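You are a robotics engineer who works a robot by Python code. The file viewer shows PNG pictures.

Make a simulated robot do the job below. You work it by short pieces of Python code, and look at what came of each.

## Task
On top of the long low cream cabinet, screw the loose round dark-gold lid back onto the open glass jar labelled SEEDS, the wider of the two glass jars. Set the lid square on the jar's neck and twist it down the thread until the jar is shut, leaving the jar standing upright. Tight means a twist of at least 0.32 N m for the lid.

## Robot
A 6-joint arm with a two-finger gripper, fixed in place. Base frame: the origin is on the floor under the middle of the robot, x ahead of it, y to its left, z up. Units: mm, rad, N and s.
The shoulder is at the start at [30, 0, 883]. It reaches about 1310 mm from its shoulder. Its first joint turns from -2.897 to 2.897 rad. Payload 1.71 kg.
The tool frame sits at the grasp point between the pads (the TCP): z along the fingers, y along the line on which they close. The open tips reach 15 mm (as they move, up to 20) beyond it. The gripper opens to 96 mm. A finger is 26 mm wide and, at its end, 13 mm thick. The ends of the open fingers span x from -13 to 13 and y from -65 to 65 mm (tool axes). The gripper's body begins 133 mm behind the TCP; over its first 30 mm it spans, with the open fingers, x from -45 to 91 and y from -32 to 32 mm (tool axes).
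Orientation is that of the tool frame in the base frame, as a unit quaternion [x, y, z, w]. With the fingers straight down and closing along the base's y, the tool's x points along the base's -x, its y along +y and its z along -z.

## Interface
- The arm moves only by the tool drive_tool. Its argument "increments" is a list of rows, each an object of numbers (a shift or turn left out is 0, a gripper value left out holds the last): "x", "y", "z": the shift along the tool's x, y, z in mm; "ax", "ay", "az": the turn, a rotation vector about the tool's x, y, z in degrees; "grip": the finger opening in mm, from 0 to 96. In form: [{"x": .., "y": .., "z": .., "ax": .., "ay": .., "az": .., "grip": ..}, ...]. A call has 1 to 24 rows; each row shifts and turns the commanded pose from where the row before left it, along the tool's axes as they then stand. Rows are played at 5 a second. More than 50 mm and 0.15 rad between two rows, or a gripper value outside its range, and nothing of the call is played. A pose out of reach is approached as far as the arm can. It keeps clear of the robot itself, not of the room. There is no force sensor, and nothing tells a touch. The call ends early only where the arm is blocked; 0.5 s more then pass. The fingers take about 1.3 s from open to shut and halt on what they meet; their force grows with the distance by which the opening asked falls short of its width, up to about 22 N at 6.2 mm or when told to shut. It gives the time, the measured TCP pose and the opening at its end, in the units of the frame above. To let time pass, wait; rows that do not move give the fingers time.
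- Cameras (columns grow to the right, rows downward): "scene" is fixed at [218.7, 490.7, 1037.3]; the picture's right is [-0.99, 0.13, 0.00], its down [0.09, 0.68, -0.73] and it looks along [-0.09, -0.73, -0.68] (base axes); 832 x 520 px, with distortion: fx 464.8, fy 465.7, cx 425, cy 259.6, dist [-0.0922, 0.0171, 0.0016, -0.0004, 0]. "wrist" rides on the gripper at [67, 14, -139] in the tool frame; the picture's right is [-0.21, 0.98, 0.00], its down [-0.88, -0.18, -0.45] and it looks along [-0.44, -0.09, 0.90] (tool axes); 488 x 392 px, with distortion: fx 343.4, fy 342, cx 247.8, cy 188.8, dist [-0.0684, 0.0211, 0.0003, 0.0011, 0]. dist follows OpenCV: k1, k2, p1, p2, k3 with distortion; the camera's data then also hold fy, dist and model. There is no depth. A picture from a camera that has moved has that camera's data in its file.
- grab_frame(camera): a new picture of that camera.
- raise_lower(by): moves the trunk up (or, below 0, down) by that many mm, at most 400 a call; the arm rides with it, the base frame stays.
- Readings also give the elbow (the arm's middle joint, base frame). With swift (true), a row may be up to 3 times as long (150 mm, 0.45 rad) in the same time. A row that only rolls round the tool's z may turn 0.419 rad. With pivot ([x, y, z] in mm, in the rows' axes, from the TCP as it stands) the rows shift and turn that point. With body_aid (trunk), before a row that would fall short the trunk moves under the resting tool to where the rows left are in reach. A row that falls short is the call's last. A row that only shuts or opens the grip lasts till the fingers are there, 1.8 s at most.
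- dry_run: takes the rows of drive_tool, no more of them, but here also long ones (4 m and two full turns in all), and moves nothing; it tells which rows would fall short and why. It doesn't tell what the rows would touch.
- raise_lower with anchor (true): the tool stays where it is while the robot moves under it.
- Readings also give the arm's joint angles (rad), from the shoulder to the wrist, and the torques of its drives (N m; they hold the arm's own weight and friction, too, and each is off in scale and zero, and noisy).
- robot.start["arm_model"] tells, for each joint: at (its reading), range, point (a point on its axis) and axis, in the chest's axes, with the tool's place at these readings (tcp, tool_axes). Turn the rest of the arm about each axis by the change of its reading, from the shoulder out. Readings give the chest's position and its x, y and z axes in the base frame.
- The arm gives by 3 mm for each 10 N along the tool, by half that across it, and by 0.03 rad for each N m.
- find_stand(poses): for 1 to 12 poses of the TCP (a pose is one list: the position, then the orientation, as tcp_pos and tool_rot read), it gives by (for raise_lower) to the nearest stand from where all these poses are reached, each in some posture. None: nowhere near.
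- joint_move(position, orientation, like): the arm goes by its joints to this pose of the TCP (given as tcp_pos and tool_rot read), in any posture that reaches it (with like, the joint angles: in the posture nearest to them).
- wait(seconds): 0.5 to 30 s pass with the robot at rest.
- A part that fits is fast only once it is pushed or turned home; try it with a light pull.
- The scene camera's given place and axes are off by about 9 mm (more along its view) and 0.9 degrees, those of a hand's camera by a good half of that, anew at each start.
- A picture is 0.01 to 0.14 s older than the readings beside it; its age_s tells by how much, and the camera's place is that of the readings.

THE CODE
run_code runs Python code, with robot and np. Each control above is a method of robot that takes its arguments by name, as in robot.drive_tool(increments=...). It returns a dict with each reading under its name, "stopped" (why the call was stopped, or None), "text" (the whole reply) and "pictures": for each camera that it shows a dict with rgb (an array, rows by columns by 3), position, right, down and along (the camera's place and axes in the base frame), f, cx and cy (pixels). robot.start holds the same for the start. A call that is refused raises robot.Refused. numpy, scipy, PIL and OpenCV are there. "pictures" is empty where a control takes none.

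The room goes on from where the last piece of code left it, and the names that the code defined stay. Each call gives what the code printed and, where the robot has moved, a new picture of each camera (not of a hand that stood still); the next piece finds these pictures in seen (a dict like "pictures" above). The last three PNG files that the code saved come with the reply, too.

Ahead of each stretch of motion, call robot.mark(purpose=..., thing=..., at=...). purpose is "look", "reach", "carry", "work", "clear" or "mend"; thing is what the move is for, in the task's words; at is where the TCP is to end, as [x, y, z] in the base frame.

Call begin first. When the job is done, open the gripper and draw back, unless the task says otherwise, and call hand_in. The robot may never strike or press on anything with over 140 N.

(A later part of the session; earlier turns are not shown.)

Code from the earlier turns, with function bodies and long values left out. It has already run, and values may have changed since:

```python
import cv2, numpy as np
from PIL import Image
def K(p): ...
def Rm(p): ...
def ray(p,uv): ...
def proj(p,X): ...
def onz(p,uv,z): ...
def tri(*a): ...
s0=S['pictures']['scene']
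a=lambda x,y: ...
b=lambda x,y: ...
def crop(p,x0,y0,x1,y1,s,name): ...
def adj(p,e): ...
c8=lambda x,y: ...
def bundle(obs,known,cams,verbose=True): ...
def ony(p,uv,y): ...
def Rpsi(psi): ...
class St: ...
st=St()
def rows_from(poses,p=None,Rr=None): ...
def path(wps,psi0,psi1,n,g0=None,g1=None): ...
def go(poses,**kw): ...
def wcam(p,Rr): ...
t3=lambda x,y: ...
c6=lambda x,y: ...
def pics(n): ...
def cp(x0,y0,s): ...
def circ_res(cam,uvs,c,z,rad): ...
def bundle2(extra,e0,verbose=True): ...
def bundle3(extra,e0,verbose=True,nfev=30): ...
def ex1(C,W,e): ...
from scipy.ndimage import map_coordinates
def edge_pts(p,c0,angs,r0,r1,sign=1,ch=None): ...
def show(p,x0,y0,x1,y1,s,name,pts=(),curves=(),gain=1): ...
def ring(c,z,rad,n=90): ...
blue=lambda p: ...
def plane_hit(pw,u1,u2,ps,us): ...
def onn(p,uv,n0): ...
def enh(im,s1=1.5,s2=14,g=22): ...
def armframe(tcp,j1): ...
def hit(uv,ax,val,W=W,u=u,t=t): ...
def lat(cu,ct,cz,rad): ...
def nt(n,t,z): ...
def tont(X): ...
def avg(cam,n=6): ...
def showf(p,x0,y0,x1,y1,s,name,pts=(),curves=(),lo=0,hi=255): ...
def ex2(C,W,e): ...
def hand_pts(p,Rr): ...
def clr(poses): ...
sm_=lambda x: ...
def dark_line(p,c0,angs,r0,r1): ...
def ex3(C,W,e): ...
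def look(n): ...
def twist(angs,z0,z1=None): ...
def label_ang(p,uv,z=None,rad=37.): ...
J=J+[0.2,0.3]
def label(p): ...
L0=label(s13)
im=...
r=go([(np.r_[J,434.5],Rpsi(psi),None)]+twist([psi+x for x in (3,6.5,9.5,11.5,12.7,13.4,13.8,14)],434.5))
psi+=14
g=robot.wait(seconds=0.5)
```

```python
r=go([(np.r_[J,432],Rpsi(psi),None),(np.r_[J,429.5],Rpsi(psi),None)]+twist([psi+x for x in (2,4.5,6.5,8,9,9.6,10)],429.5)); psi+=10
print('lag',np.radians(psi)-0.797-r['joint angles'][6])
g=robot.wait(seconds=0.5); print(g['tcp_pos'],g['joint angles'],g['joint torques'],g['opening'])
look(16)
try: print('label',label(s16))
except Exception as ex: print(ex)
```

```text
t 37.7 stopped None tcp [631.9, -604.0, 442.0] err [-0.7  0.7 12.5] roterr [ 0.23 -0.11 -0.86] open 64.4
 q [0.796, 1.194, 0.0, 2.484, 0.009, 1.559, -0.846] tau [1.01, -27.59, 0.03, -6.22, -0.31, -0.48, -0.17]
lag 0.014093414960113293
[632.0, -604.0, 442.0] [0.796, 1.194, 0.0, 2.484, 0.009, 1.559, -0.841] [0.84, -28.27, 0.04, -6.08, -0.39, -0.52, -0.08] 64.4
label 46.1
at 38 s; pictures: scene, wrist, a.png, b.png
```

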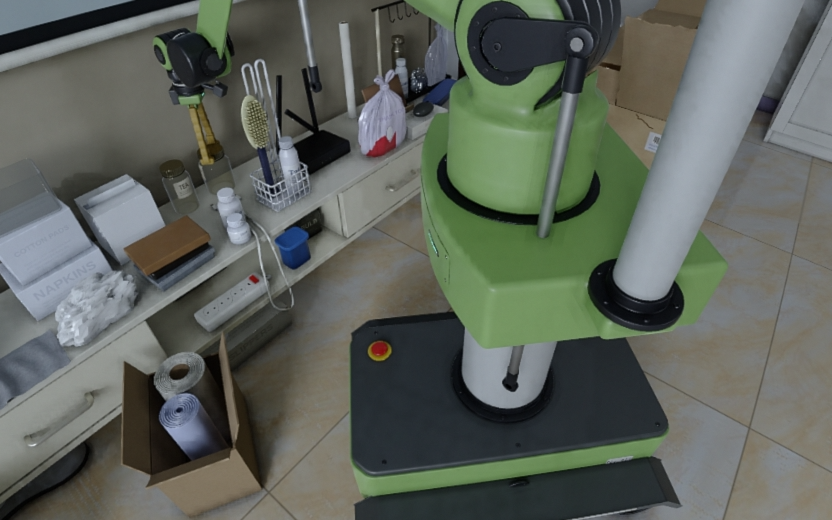

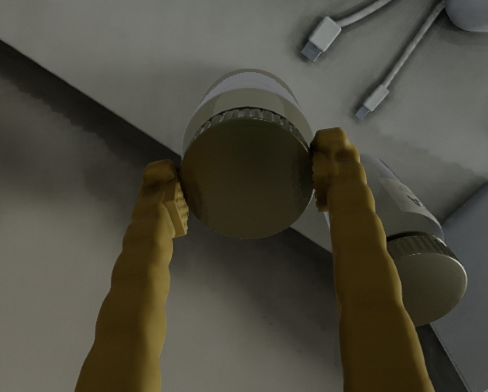

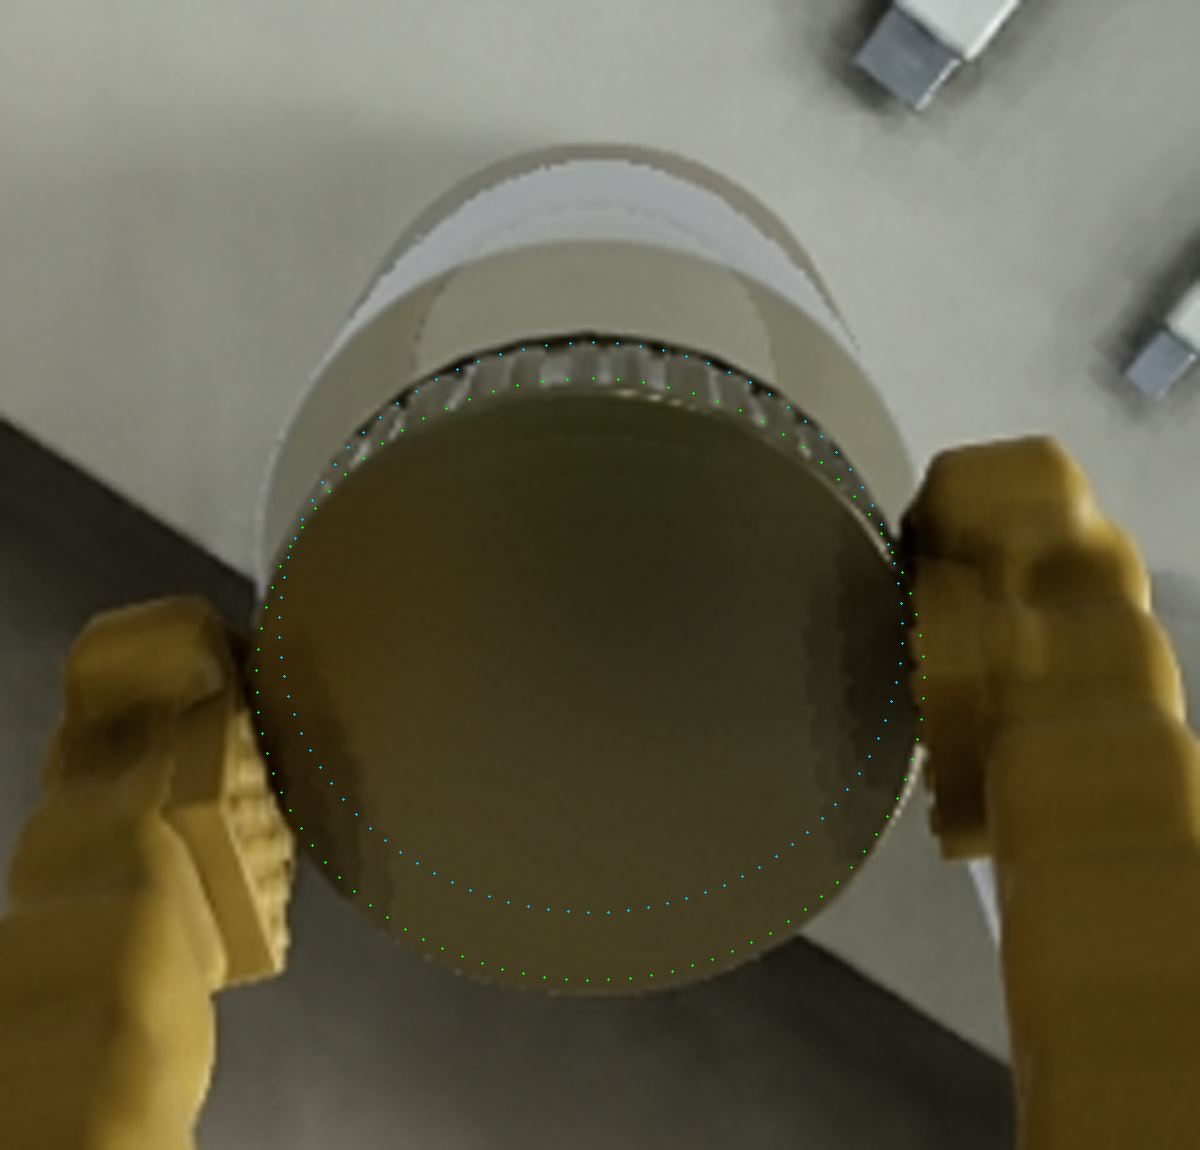

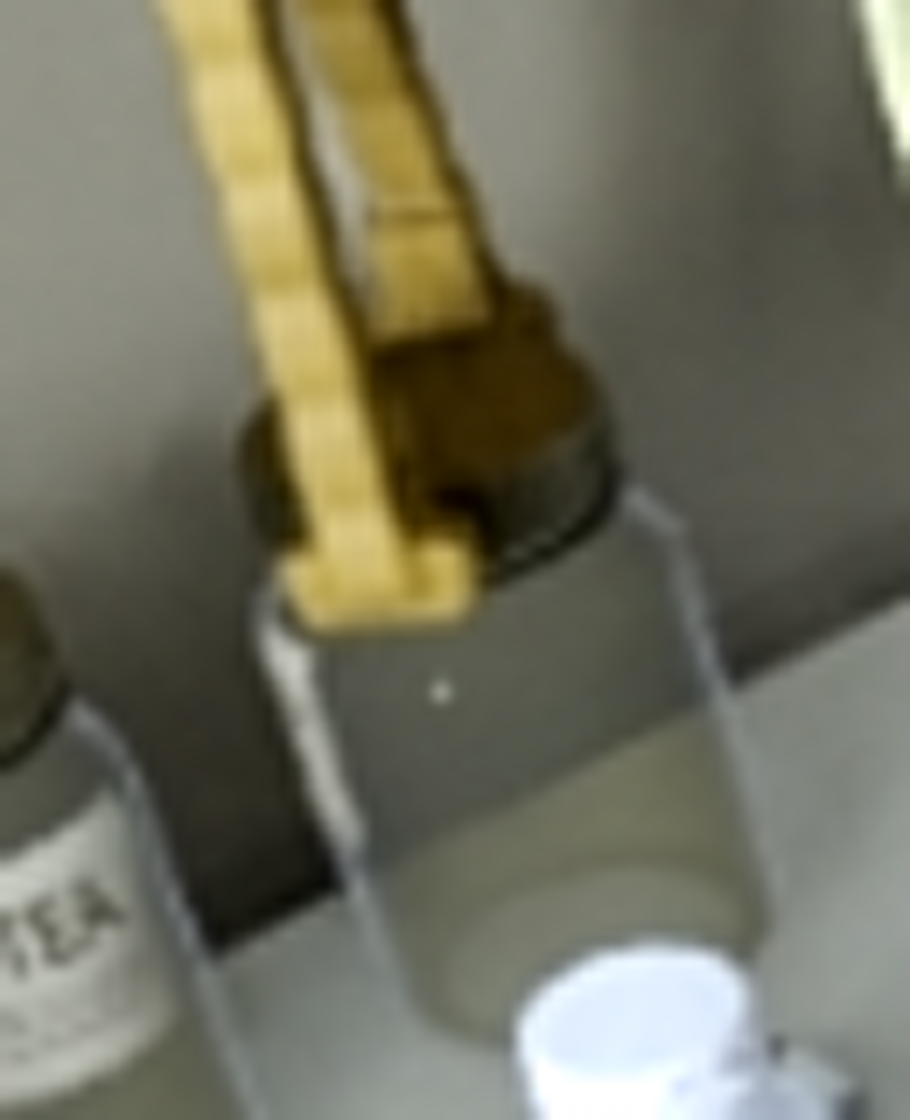

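```python
robot.mark(purpose='work',thing='tighten the lid while holding the SEEDS jar down',at=[632,-605,459])
Rr=Rpsi(psi-0.5)
ps=[(np.r_[J,435.5],Rr,None),(np.r_[J,440],Rr,None),(np.r_[J,441.3],Rr,None),(np.r_[J,441.3],Rr,72),(np.r_[J,452],Rr,None),(np.r_[J,463],Rr,None),(np.r_[J,464.5],Rr,None),(np.r_[J,464.5],Rr,44),(np.r_[J,460],Rr,None),(np.r_[J,456],Rr,None)]
r=go(ps); psi-=0.5
look(17)
print('label',label(s17))
```

```text
t 41.3 stopped None tcp [632.4, -605.2, 459.3] err [-0.2 -0.5  3.3] roterr [ 0.   -0.11 -0.02] open 43.8
 q [0.798, 1.161, 0.0, 2.466, 0.01, 1.557, -0.841] tau [-0.32, -38.66, -0.01, -10.47, 0.02, 0.13, -0.45]
label 47.6
at 41 s; pictures: scene, wrist, a.png, b.png
```

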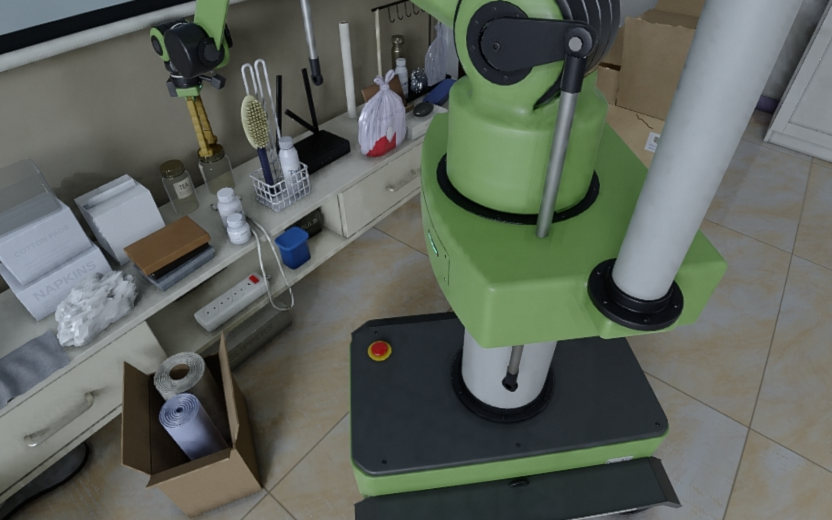

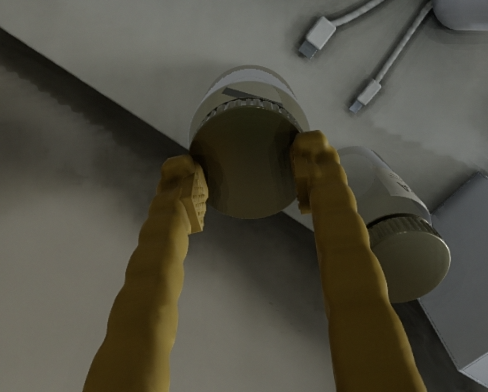

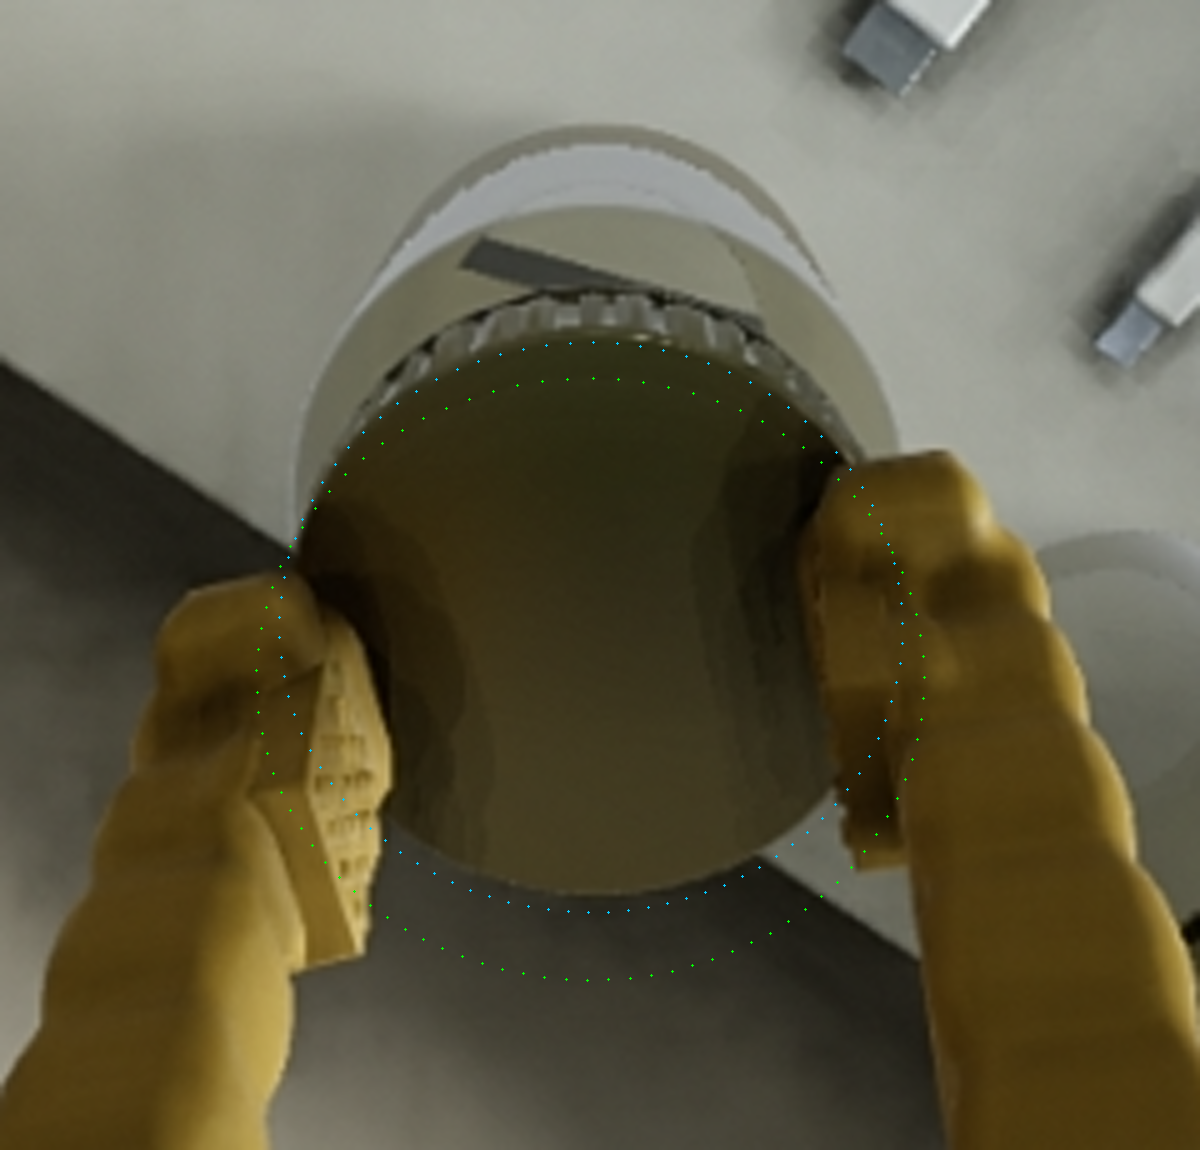

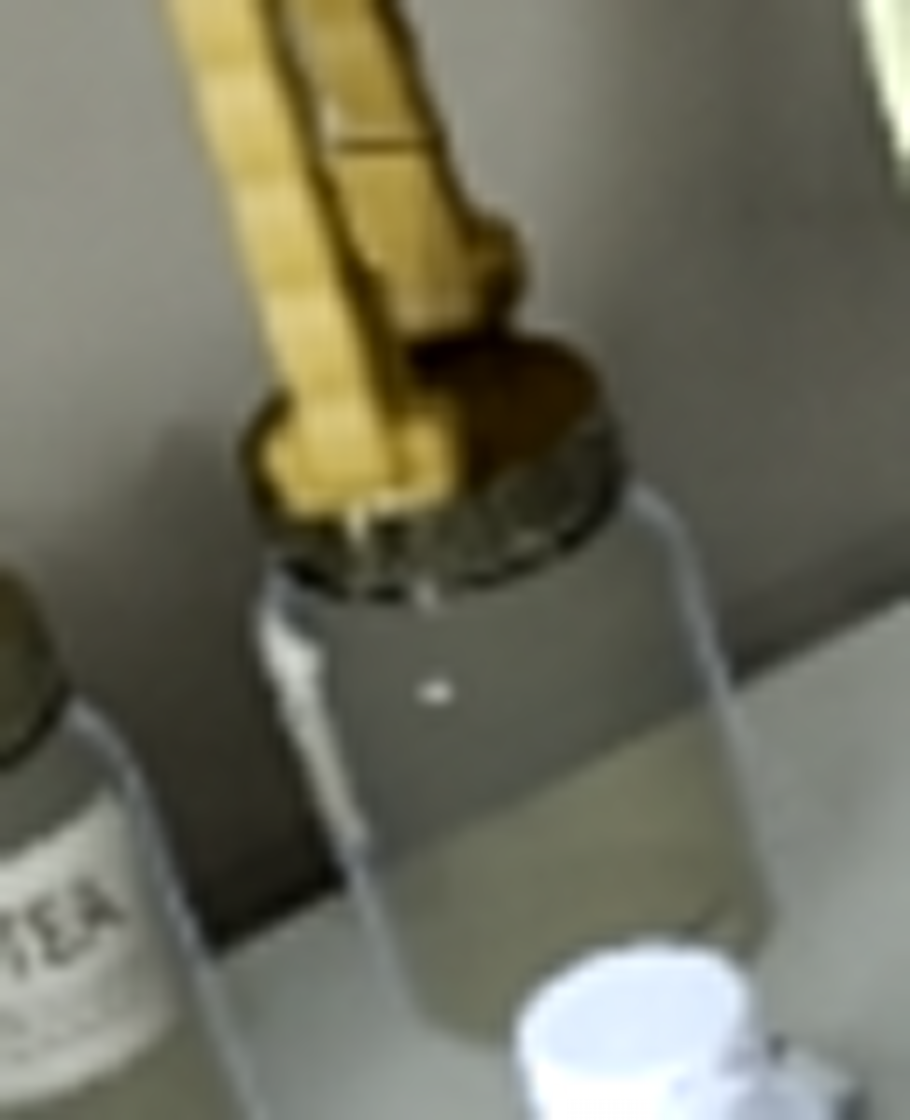

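```python
r=go([(np.r_[J,z],Rpsi(psi),None) for z in (451,446,442.5,441.3)]+twist([psi+x for x in (2,4.2,6.2,7.6,8.4,8.8,9)],441.3)); psi+=9
lag=lambda g:round(np.radians(psi)-g['joint angles'][0]-g['joint angles'][6],4)
print('lag',lag(r))
g=robot.wait(seconds=0.5); print(g['tcp_pos'],g['joint angles'],g['joint torques'],g['opening'],'lag',lag(g))
look(18)
try: print('label',label(s18))
except Exception as ex: print(ex)
```

```text
t 43.5 stopped None tcp [632.4, -605.4, 461.2] err [-0.2 -0.7 19.9] roterr [-0.03 -0.46 -1.34] open 43.8
 q [0.798, 1.164, 0.0, 2.468, 0.014, 1.557, -0.707] tau [-0.92, -21.35, 0.1, 0.59, 0.15, 0.56, 0.06]
lag 0.0224
[632.3, -605.3, 461.2] [0.798, 1.164, 0.0, 2.468, 0.014, 1.557, -0.703] [-1.31, -21.96, 0.01, 0.57, 0.12, 0.43, -0.01] 43.8 lag 0.0184
label 47.6
at 44 s; pictures: scene, wrist, a.png, b.png
```

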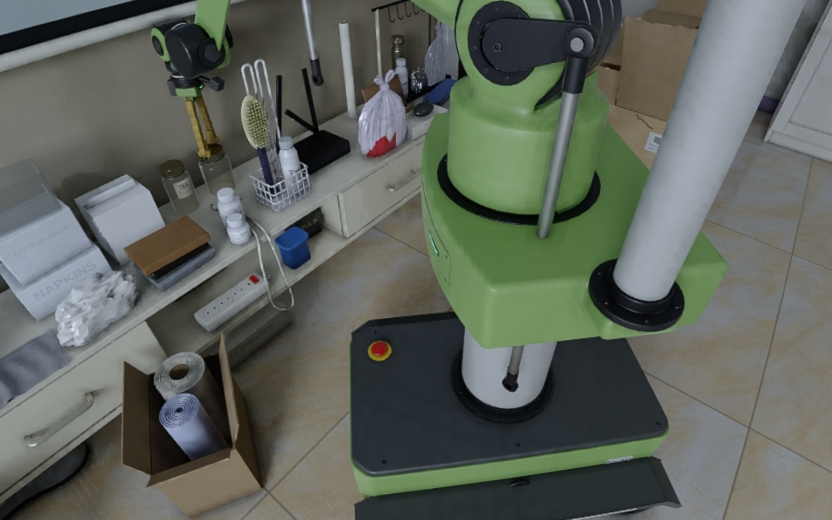

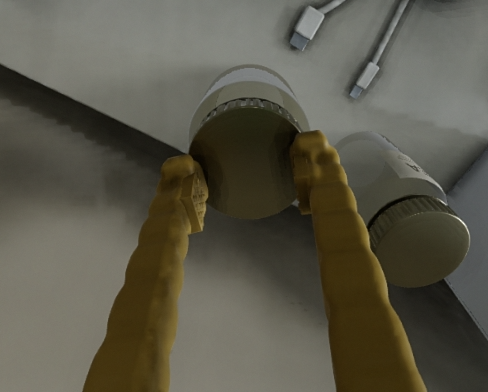

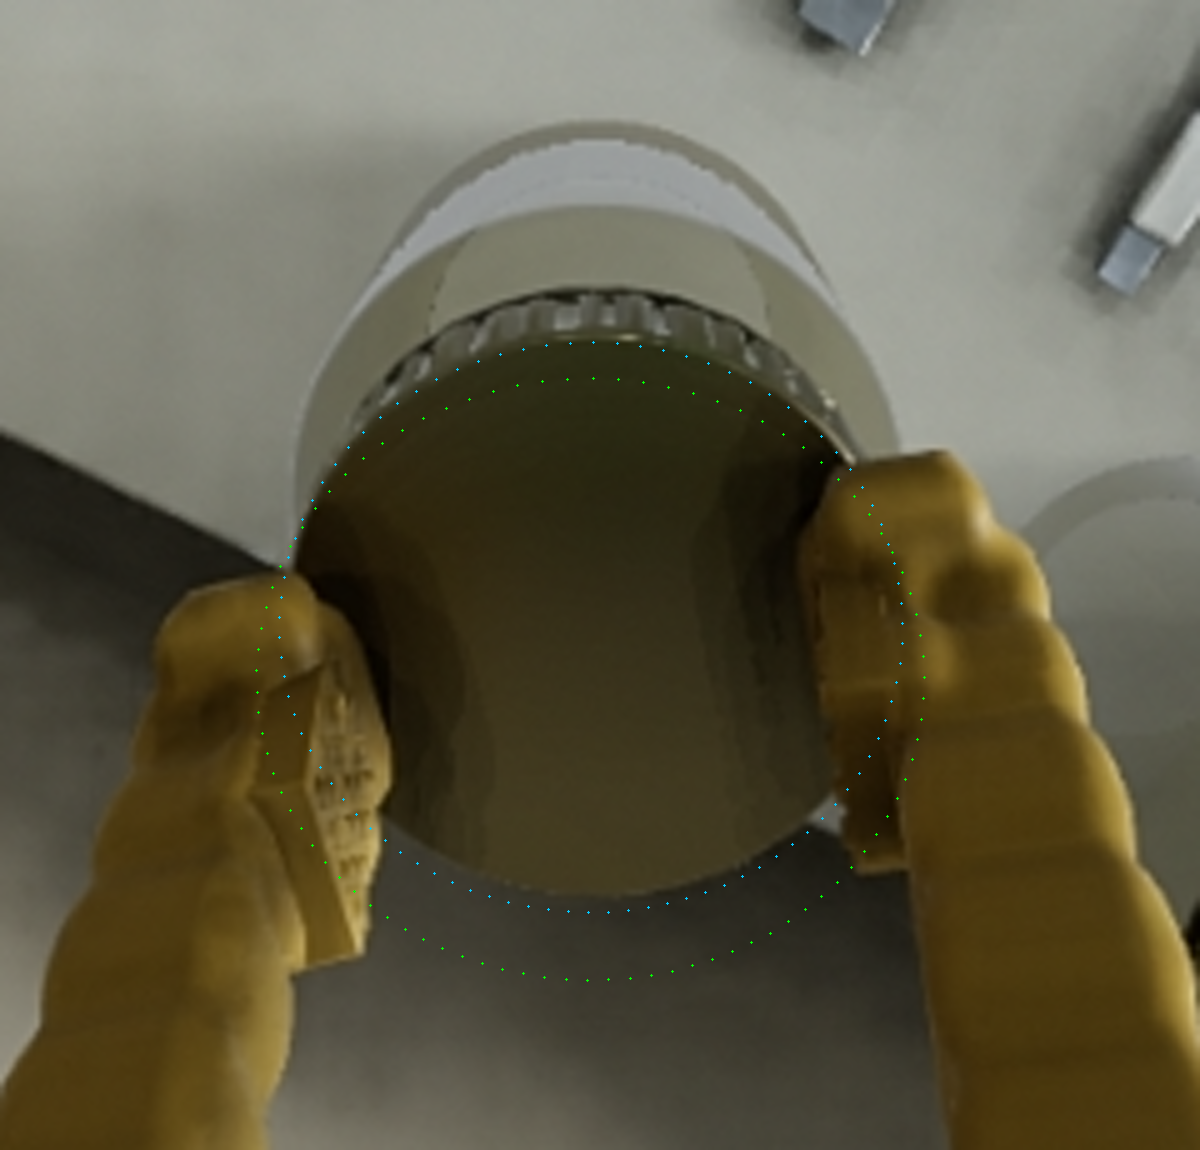

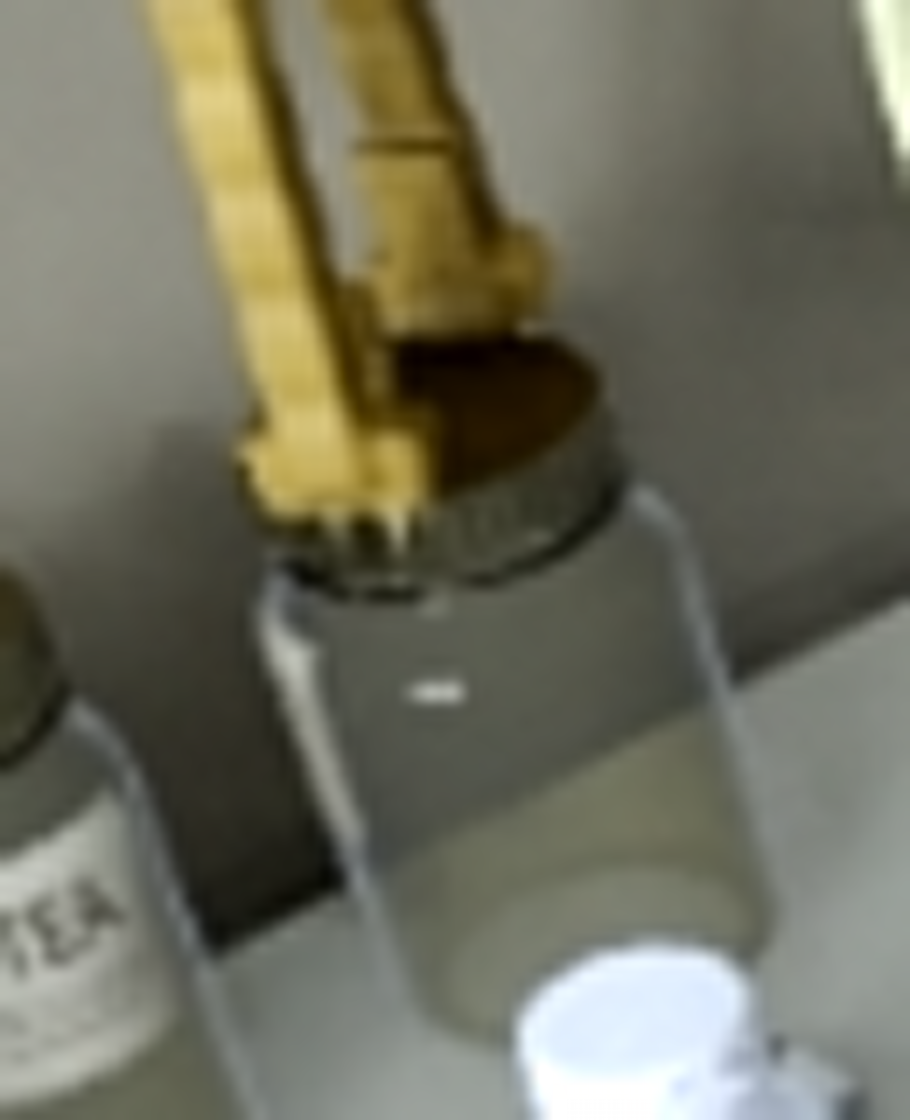

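```python
r=go(twist([psi+x for x in (2,4,5.8,7,7.6,8)],441.3)); psi+=8
print('lag',lag(r))
g=robot.wait(seconds=0.5); print(g['tcp_pos'],g['joint angles'],g['joint torques'],g['opening'],'lag',lag(g))
look(19)
im=np.hstack([cv2.resize(np.clip(s['rgb'][150:195,192:232]*1.6,0,255).astype(np.uint8),None,fx=11,fy=11,interpolation=cv2.INTER_CUBIC) for s in (s17,s18,s19)])
Image.fromarray(im).save('b.png')
im=np.vstack([cv2.resize(np.clip(w['rgb'][88:130,185:315]*1.8,0,255).astype(np.uint8),None,fx=8,fy=8,interpolation=cv2.INTER_CUBIC) for w in (w17,w18,w19)])
Image.fromarray(im).save('a.png')
```

```text
t 45.5 stopped None tcp [630.5, -605.0, 459.7] err [-2.1 -0.3 18.4] roterr [ 0.1  -0.13 -1.06] open 43.8
 q [0.798, 1.164, 0.0, 2.47, 0.01, 1.559, -0.564] tau [-5.13, -20.31, 0.02, -1.63, 1.29, -0.59, 0.11]
lag 0.0191
[630.6, -604.9, 459.7] [0.798, 1.164, 0.0, 2.468, 0.009, 1.562, -0.559] [-4.76, -20.2, -0.07, -1.74, 1.24, -0.59, 0.02] 43.8 lag 0.0141
at 46 s; pictures: scene, wrist, b.png, a.png
```

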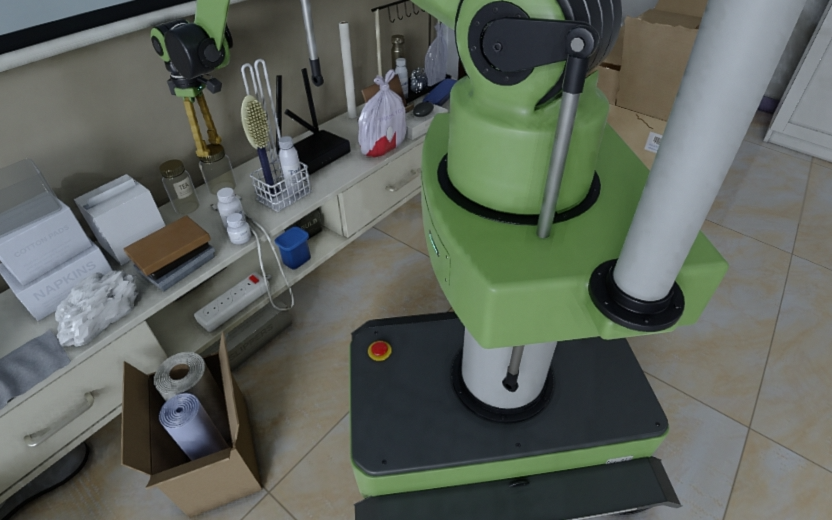

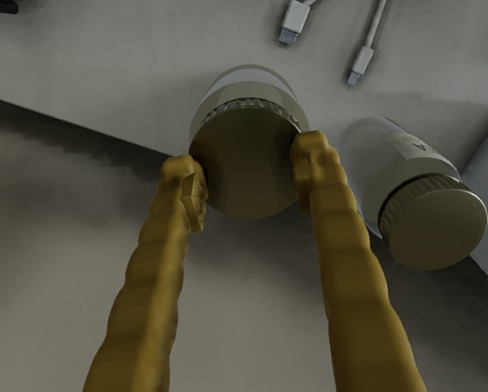

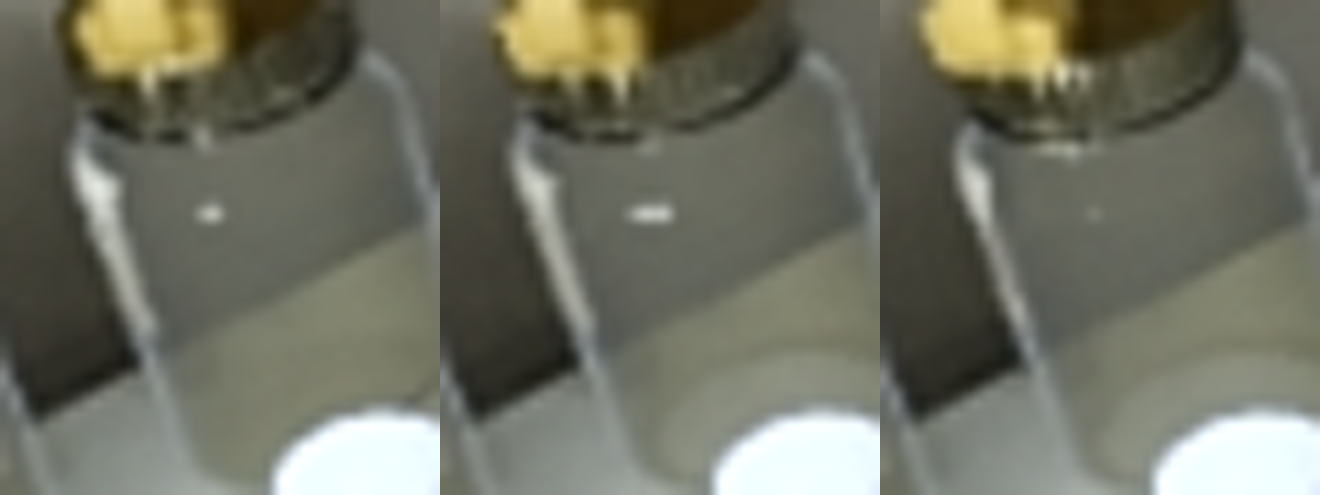

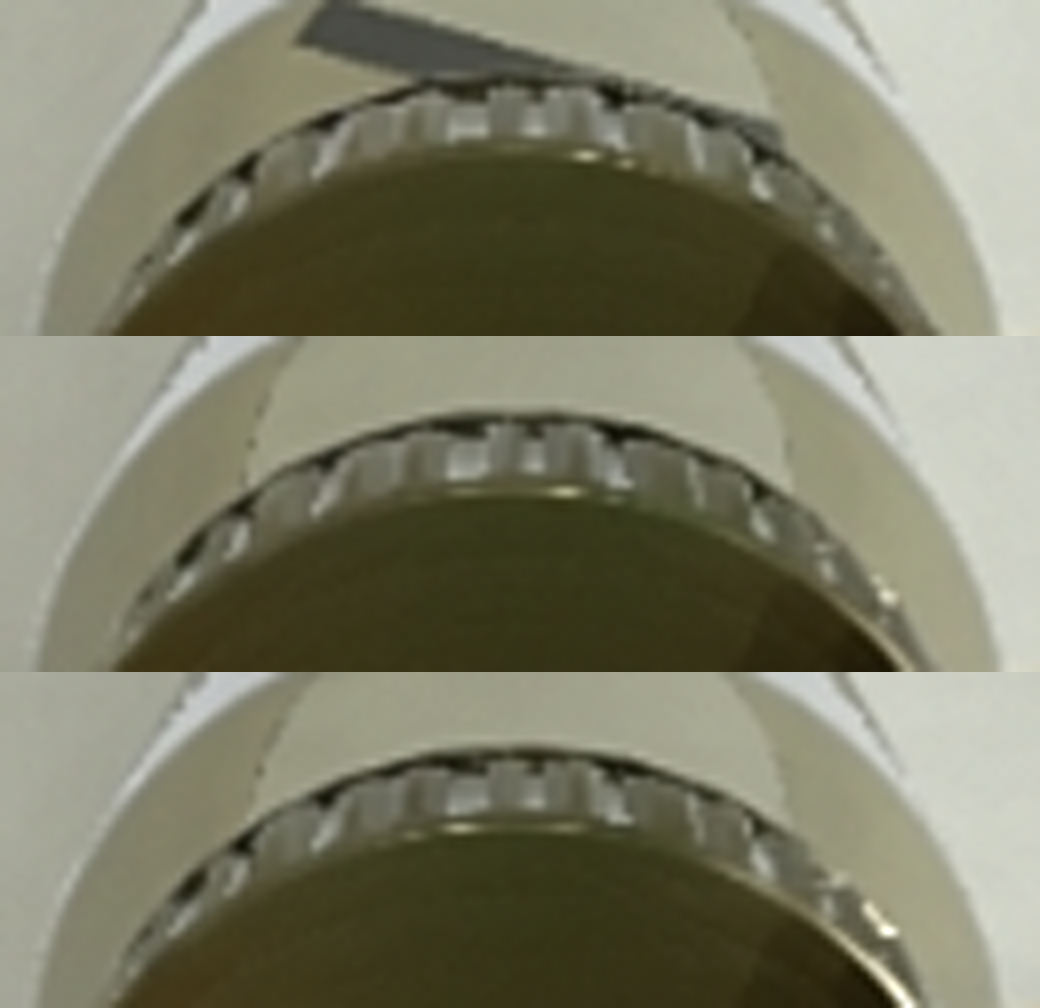

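```python
robot.mark(purpose='clear',thing='the shut SEEDS jar',at=nt(745,85,555).round().tolist())
ps=[(np.r_[J,z],Rpsi(psi-0.8),None) for z in (446,452,458,466)]
keep=st.p.copy(); st.p=np.r_[J,466.]
ps+=path([nt(858,27,482),nt(805,60,520),nt(745,85,555)],psi-0.8,48,8,44,96)
st.p=keep
print(clr(ps)); d=robot.dry_run(increments=rows_from(ps))['text']; print(d)
if 'every row' in d:
    r=go(ps)
    w20=avg('wrist',3); s20=avg('scene',4)
    showf(w20,120,130,380,340,5,'a.png',lo=0,hi=170)
    A=cv2.resize(np.clip(s0['rgb'][40:260,130:420]*1.3,0,255).astype(np.uint8),None,fx=3,fy=3,interpolation=cv2.INTER_CUBIC)
    B=cv2.resize(np.clip(s20['rgb'][40:260,130:420]*1.3,0,255).astype(np.uint8),None,fx=3,fy=3,interpolation=cv2.INTER_CUBIC)
    Image.fromarray(np.vstack([A,B])).save('b.png')
```

```text
[(49, 930), (50, 930), (51, 930), (52, 930), (47, 924), (42, 908), (45, 887), (66, 865), (62, 842), (50, 817), (51, 798), (54, 792)]
every row is in reach
t 48.9 stopped None tcp [587.0, -466.3, 557.5] err [0.1 0.4 2.5] roterr [ 0.06 -0.15  0.01] open 93.6
 q [0.707, 0.852, 0.0, 2.594, 0.007, 1.557, 0.131] tau [0.49, -35.0, 0.0, -12.58, -0.15, -0.21, -0.45]
at 49 s; pictures: scene, wrist, a.png, b.png
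```

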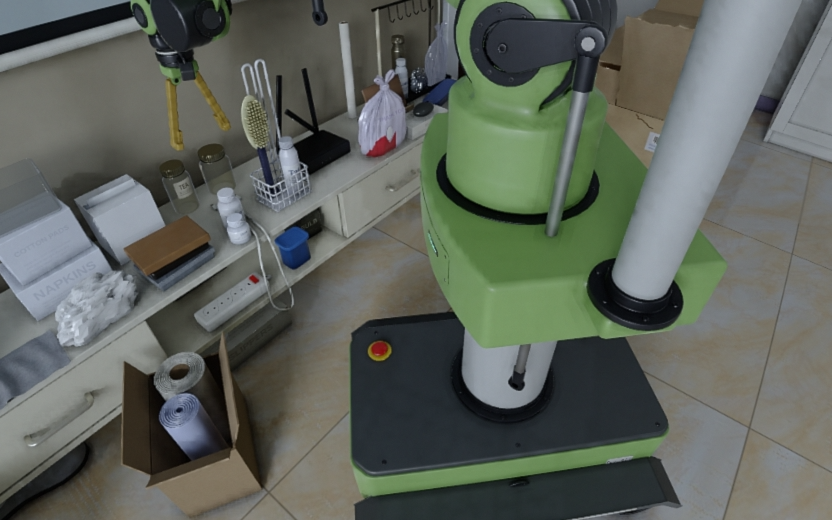

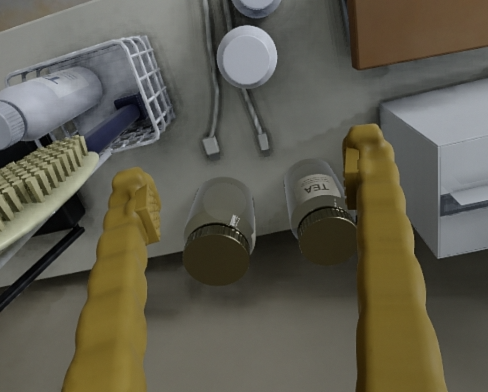

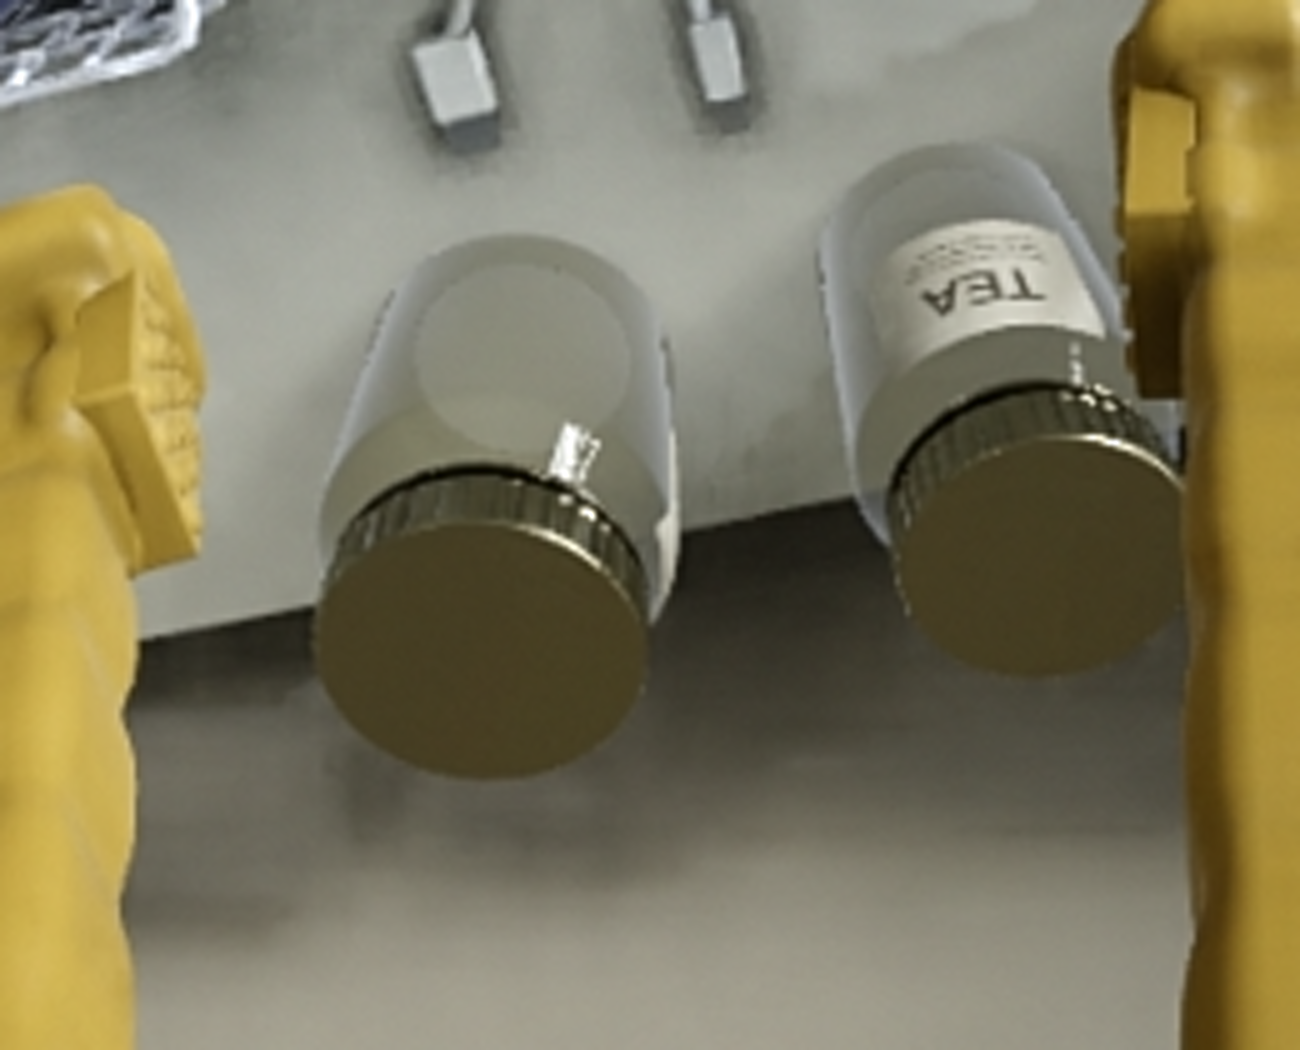

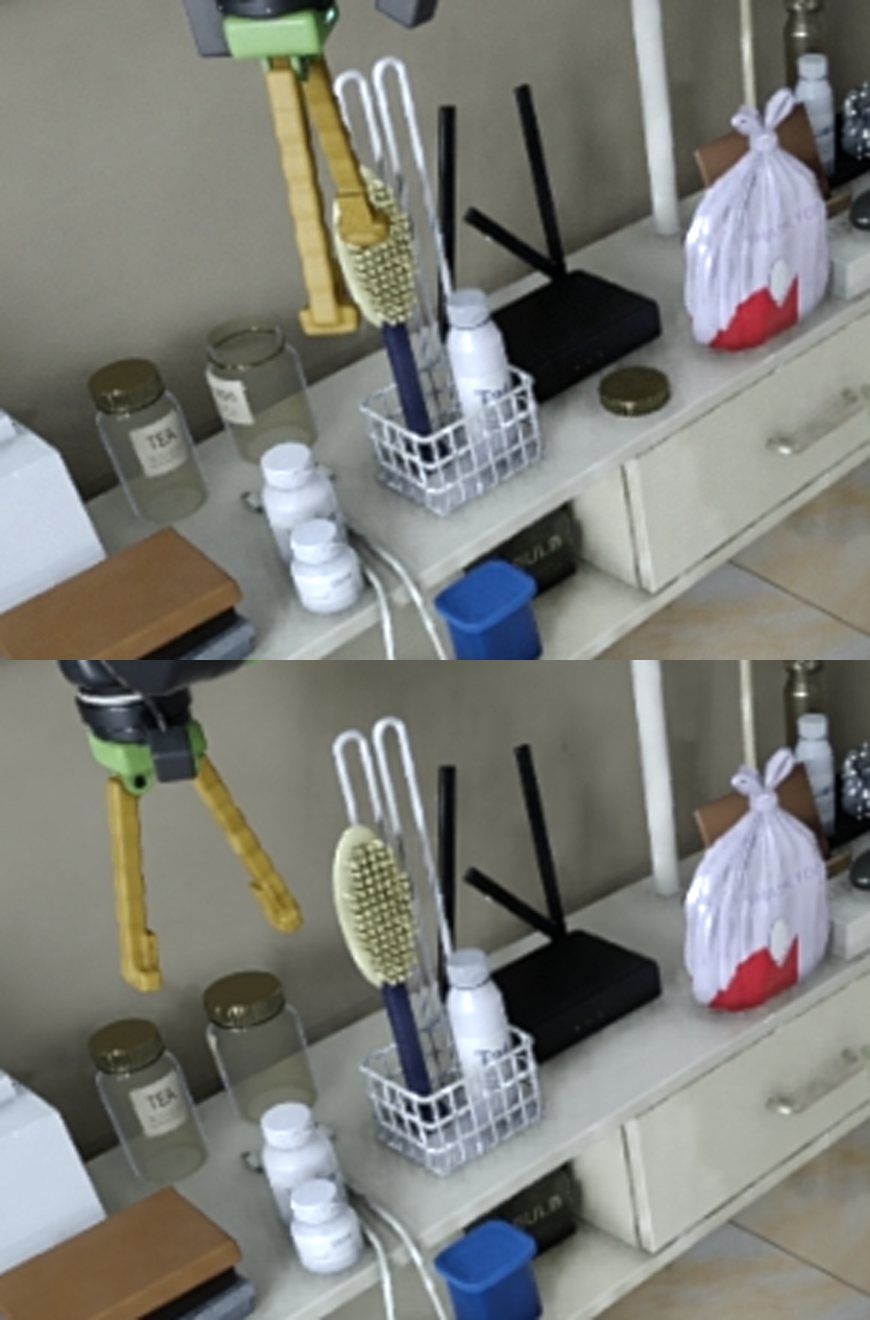

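Request:
hand_in()

```text
Handed in.
```

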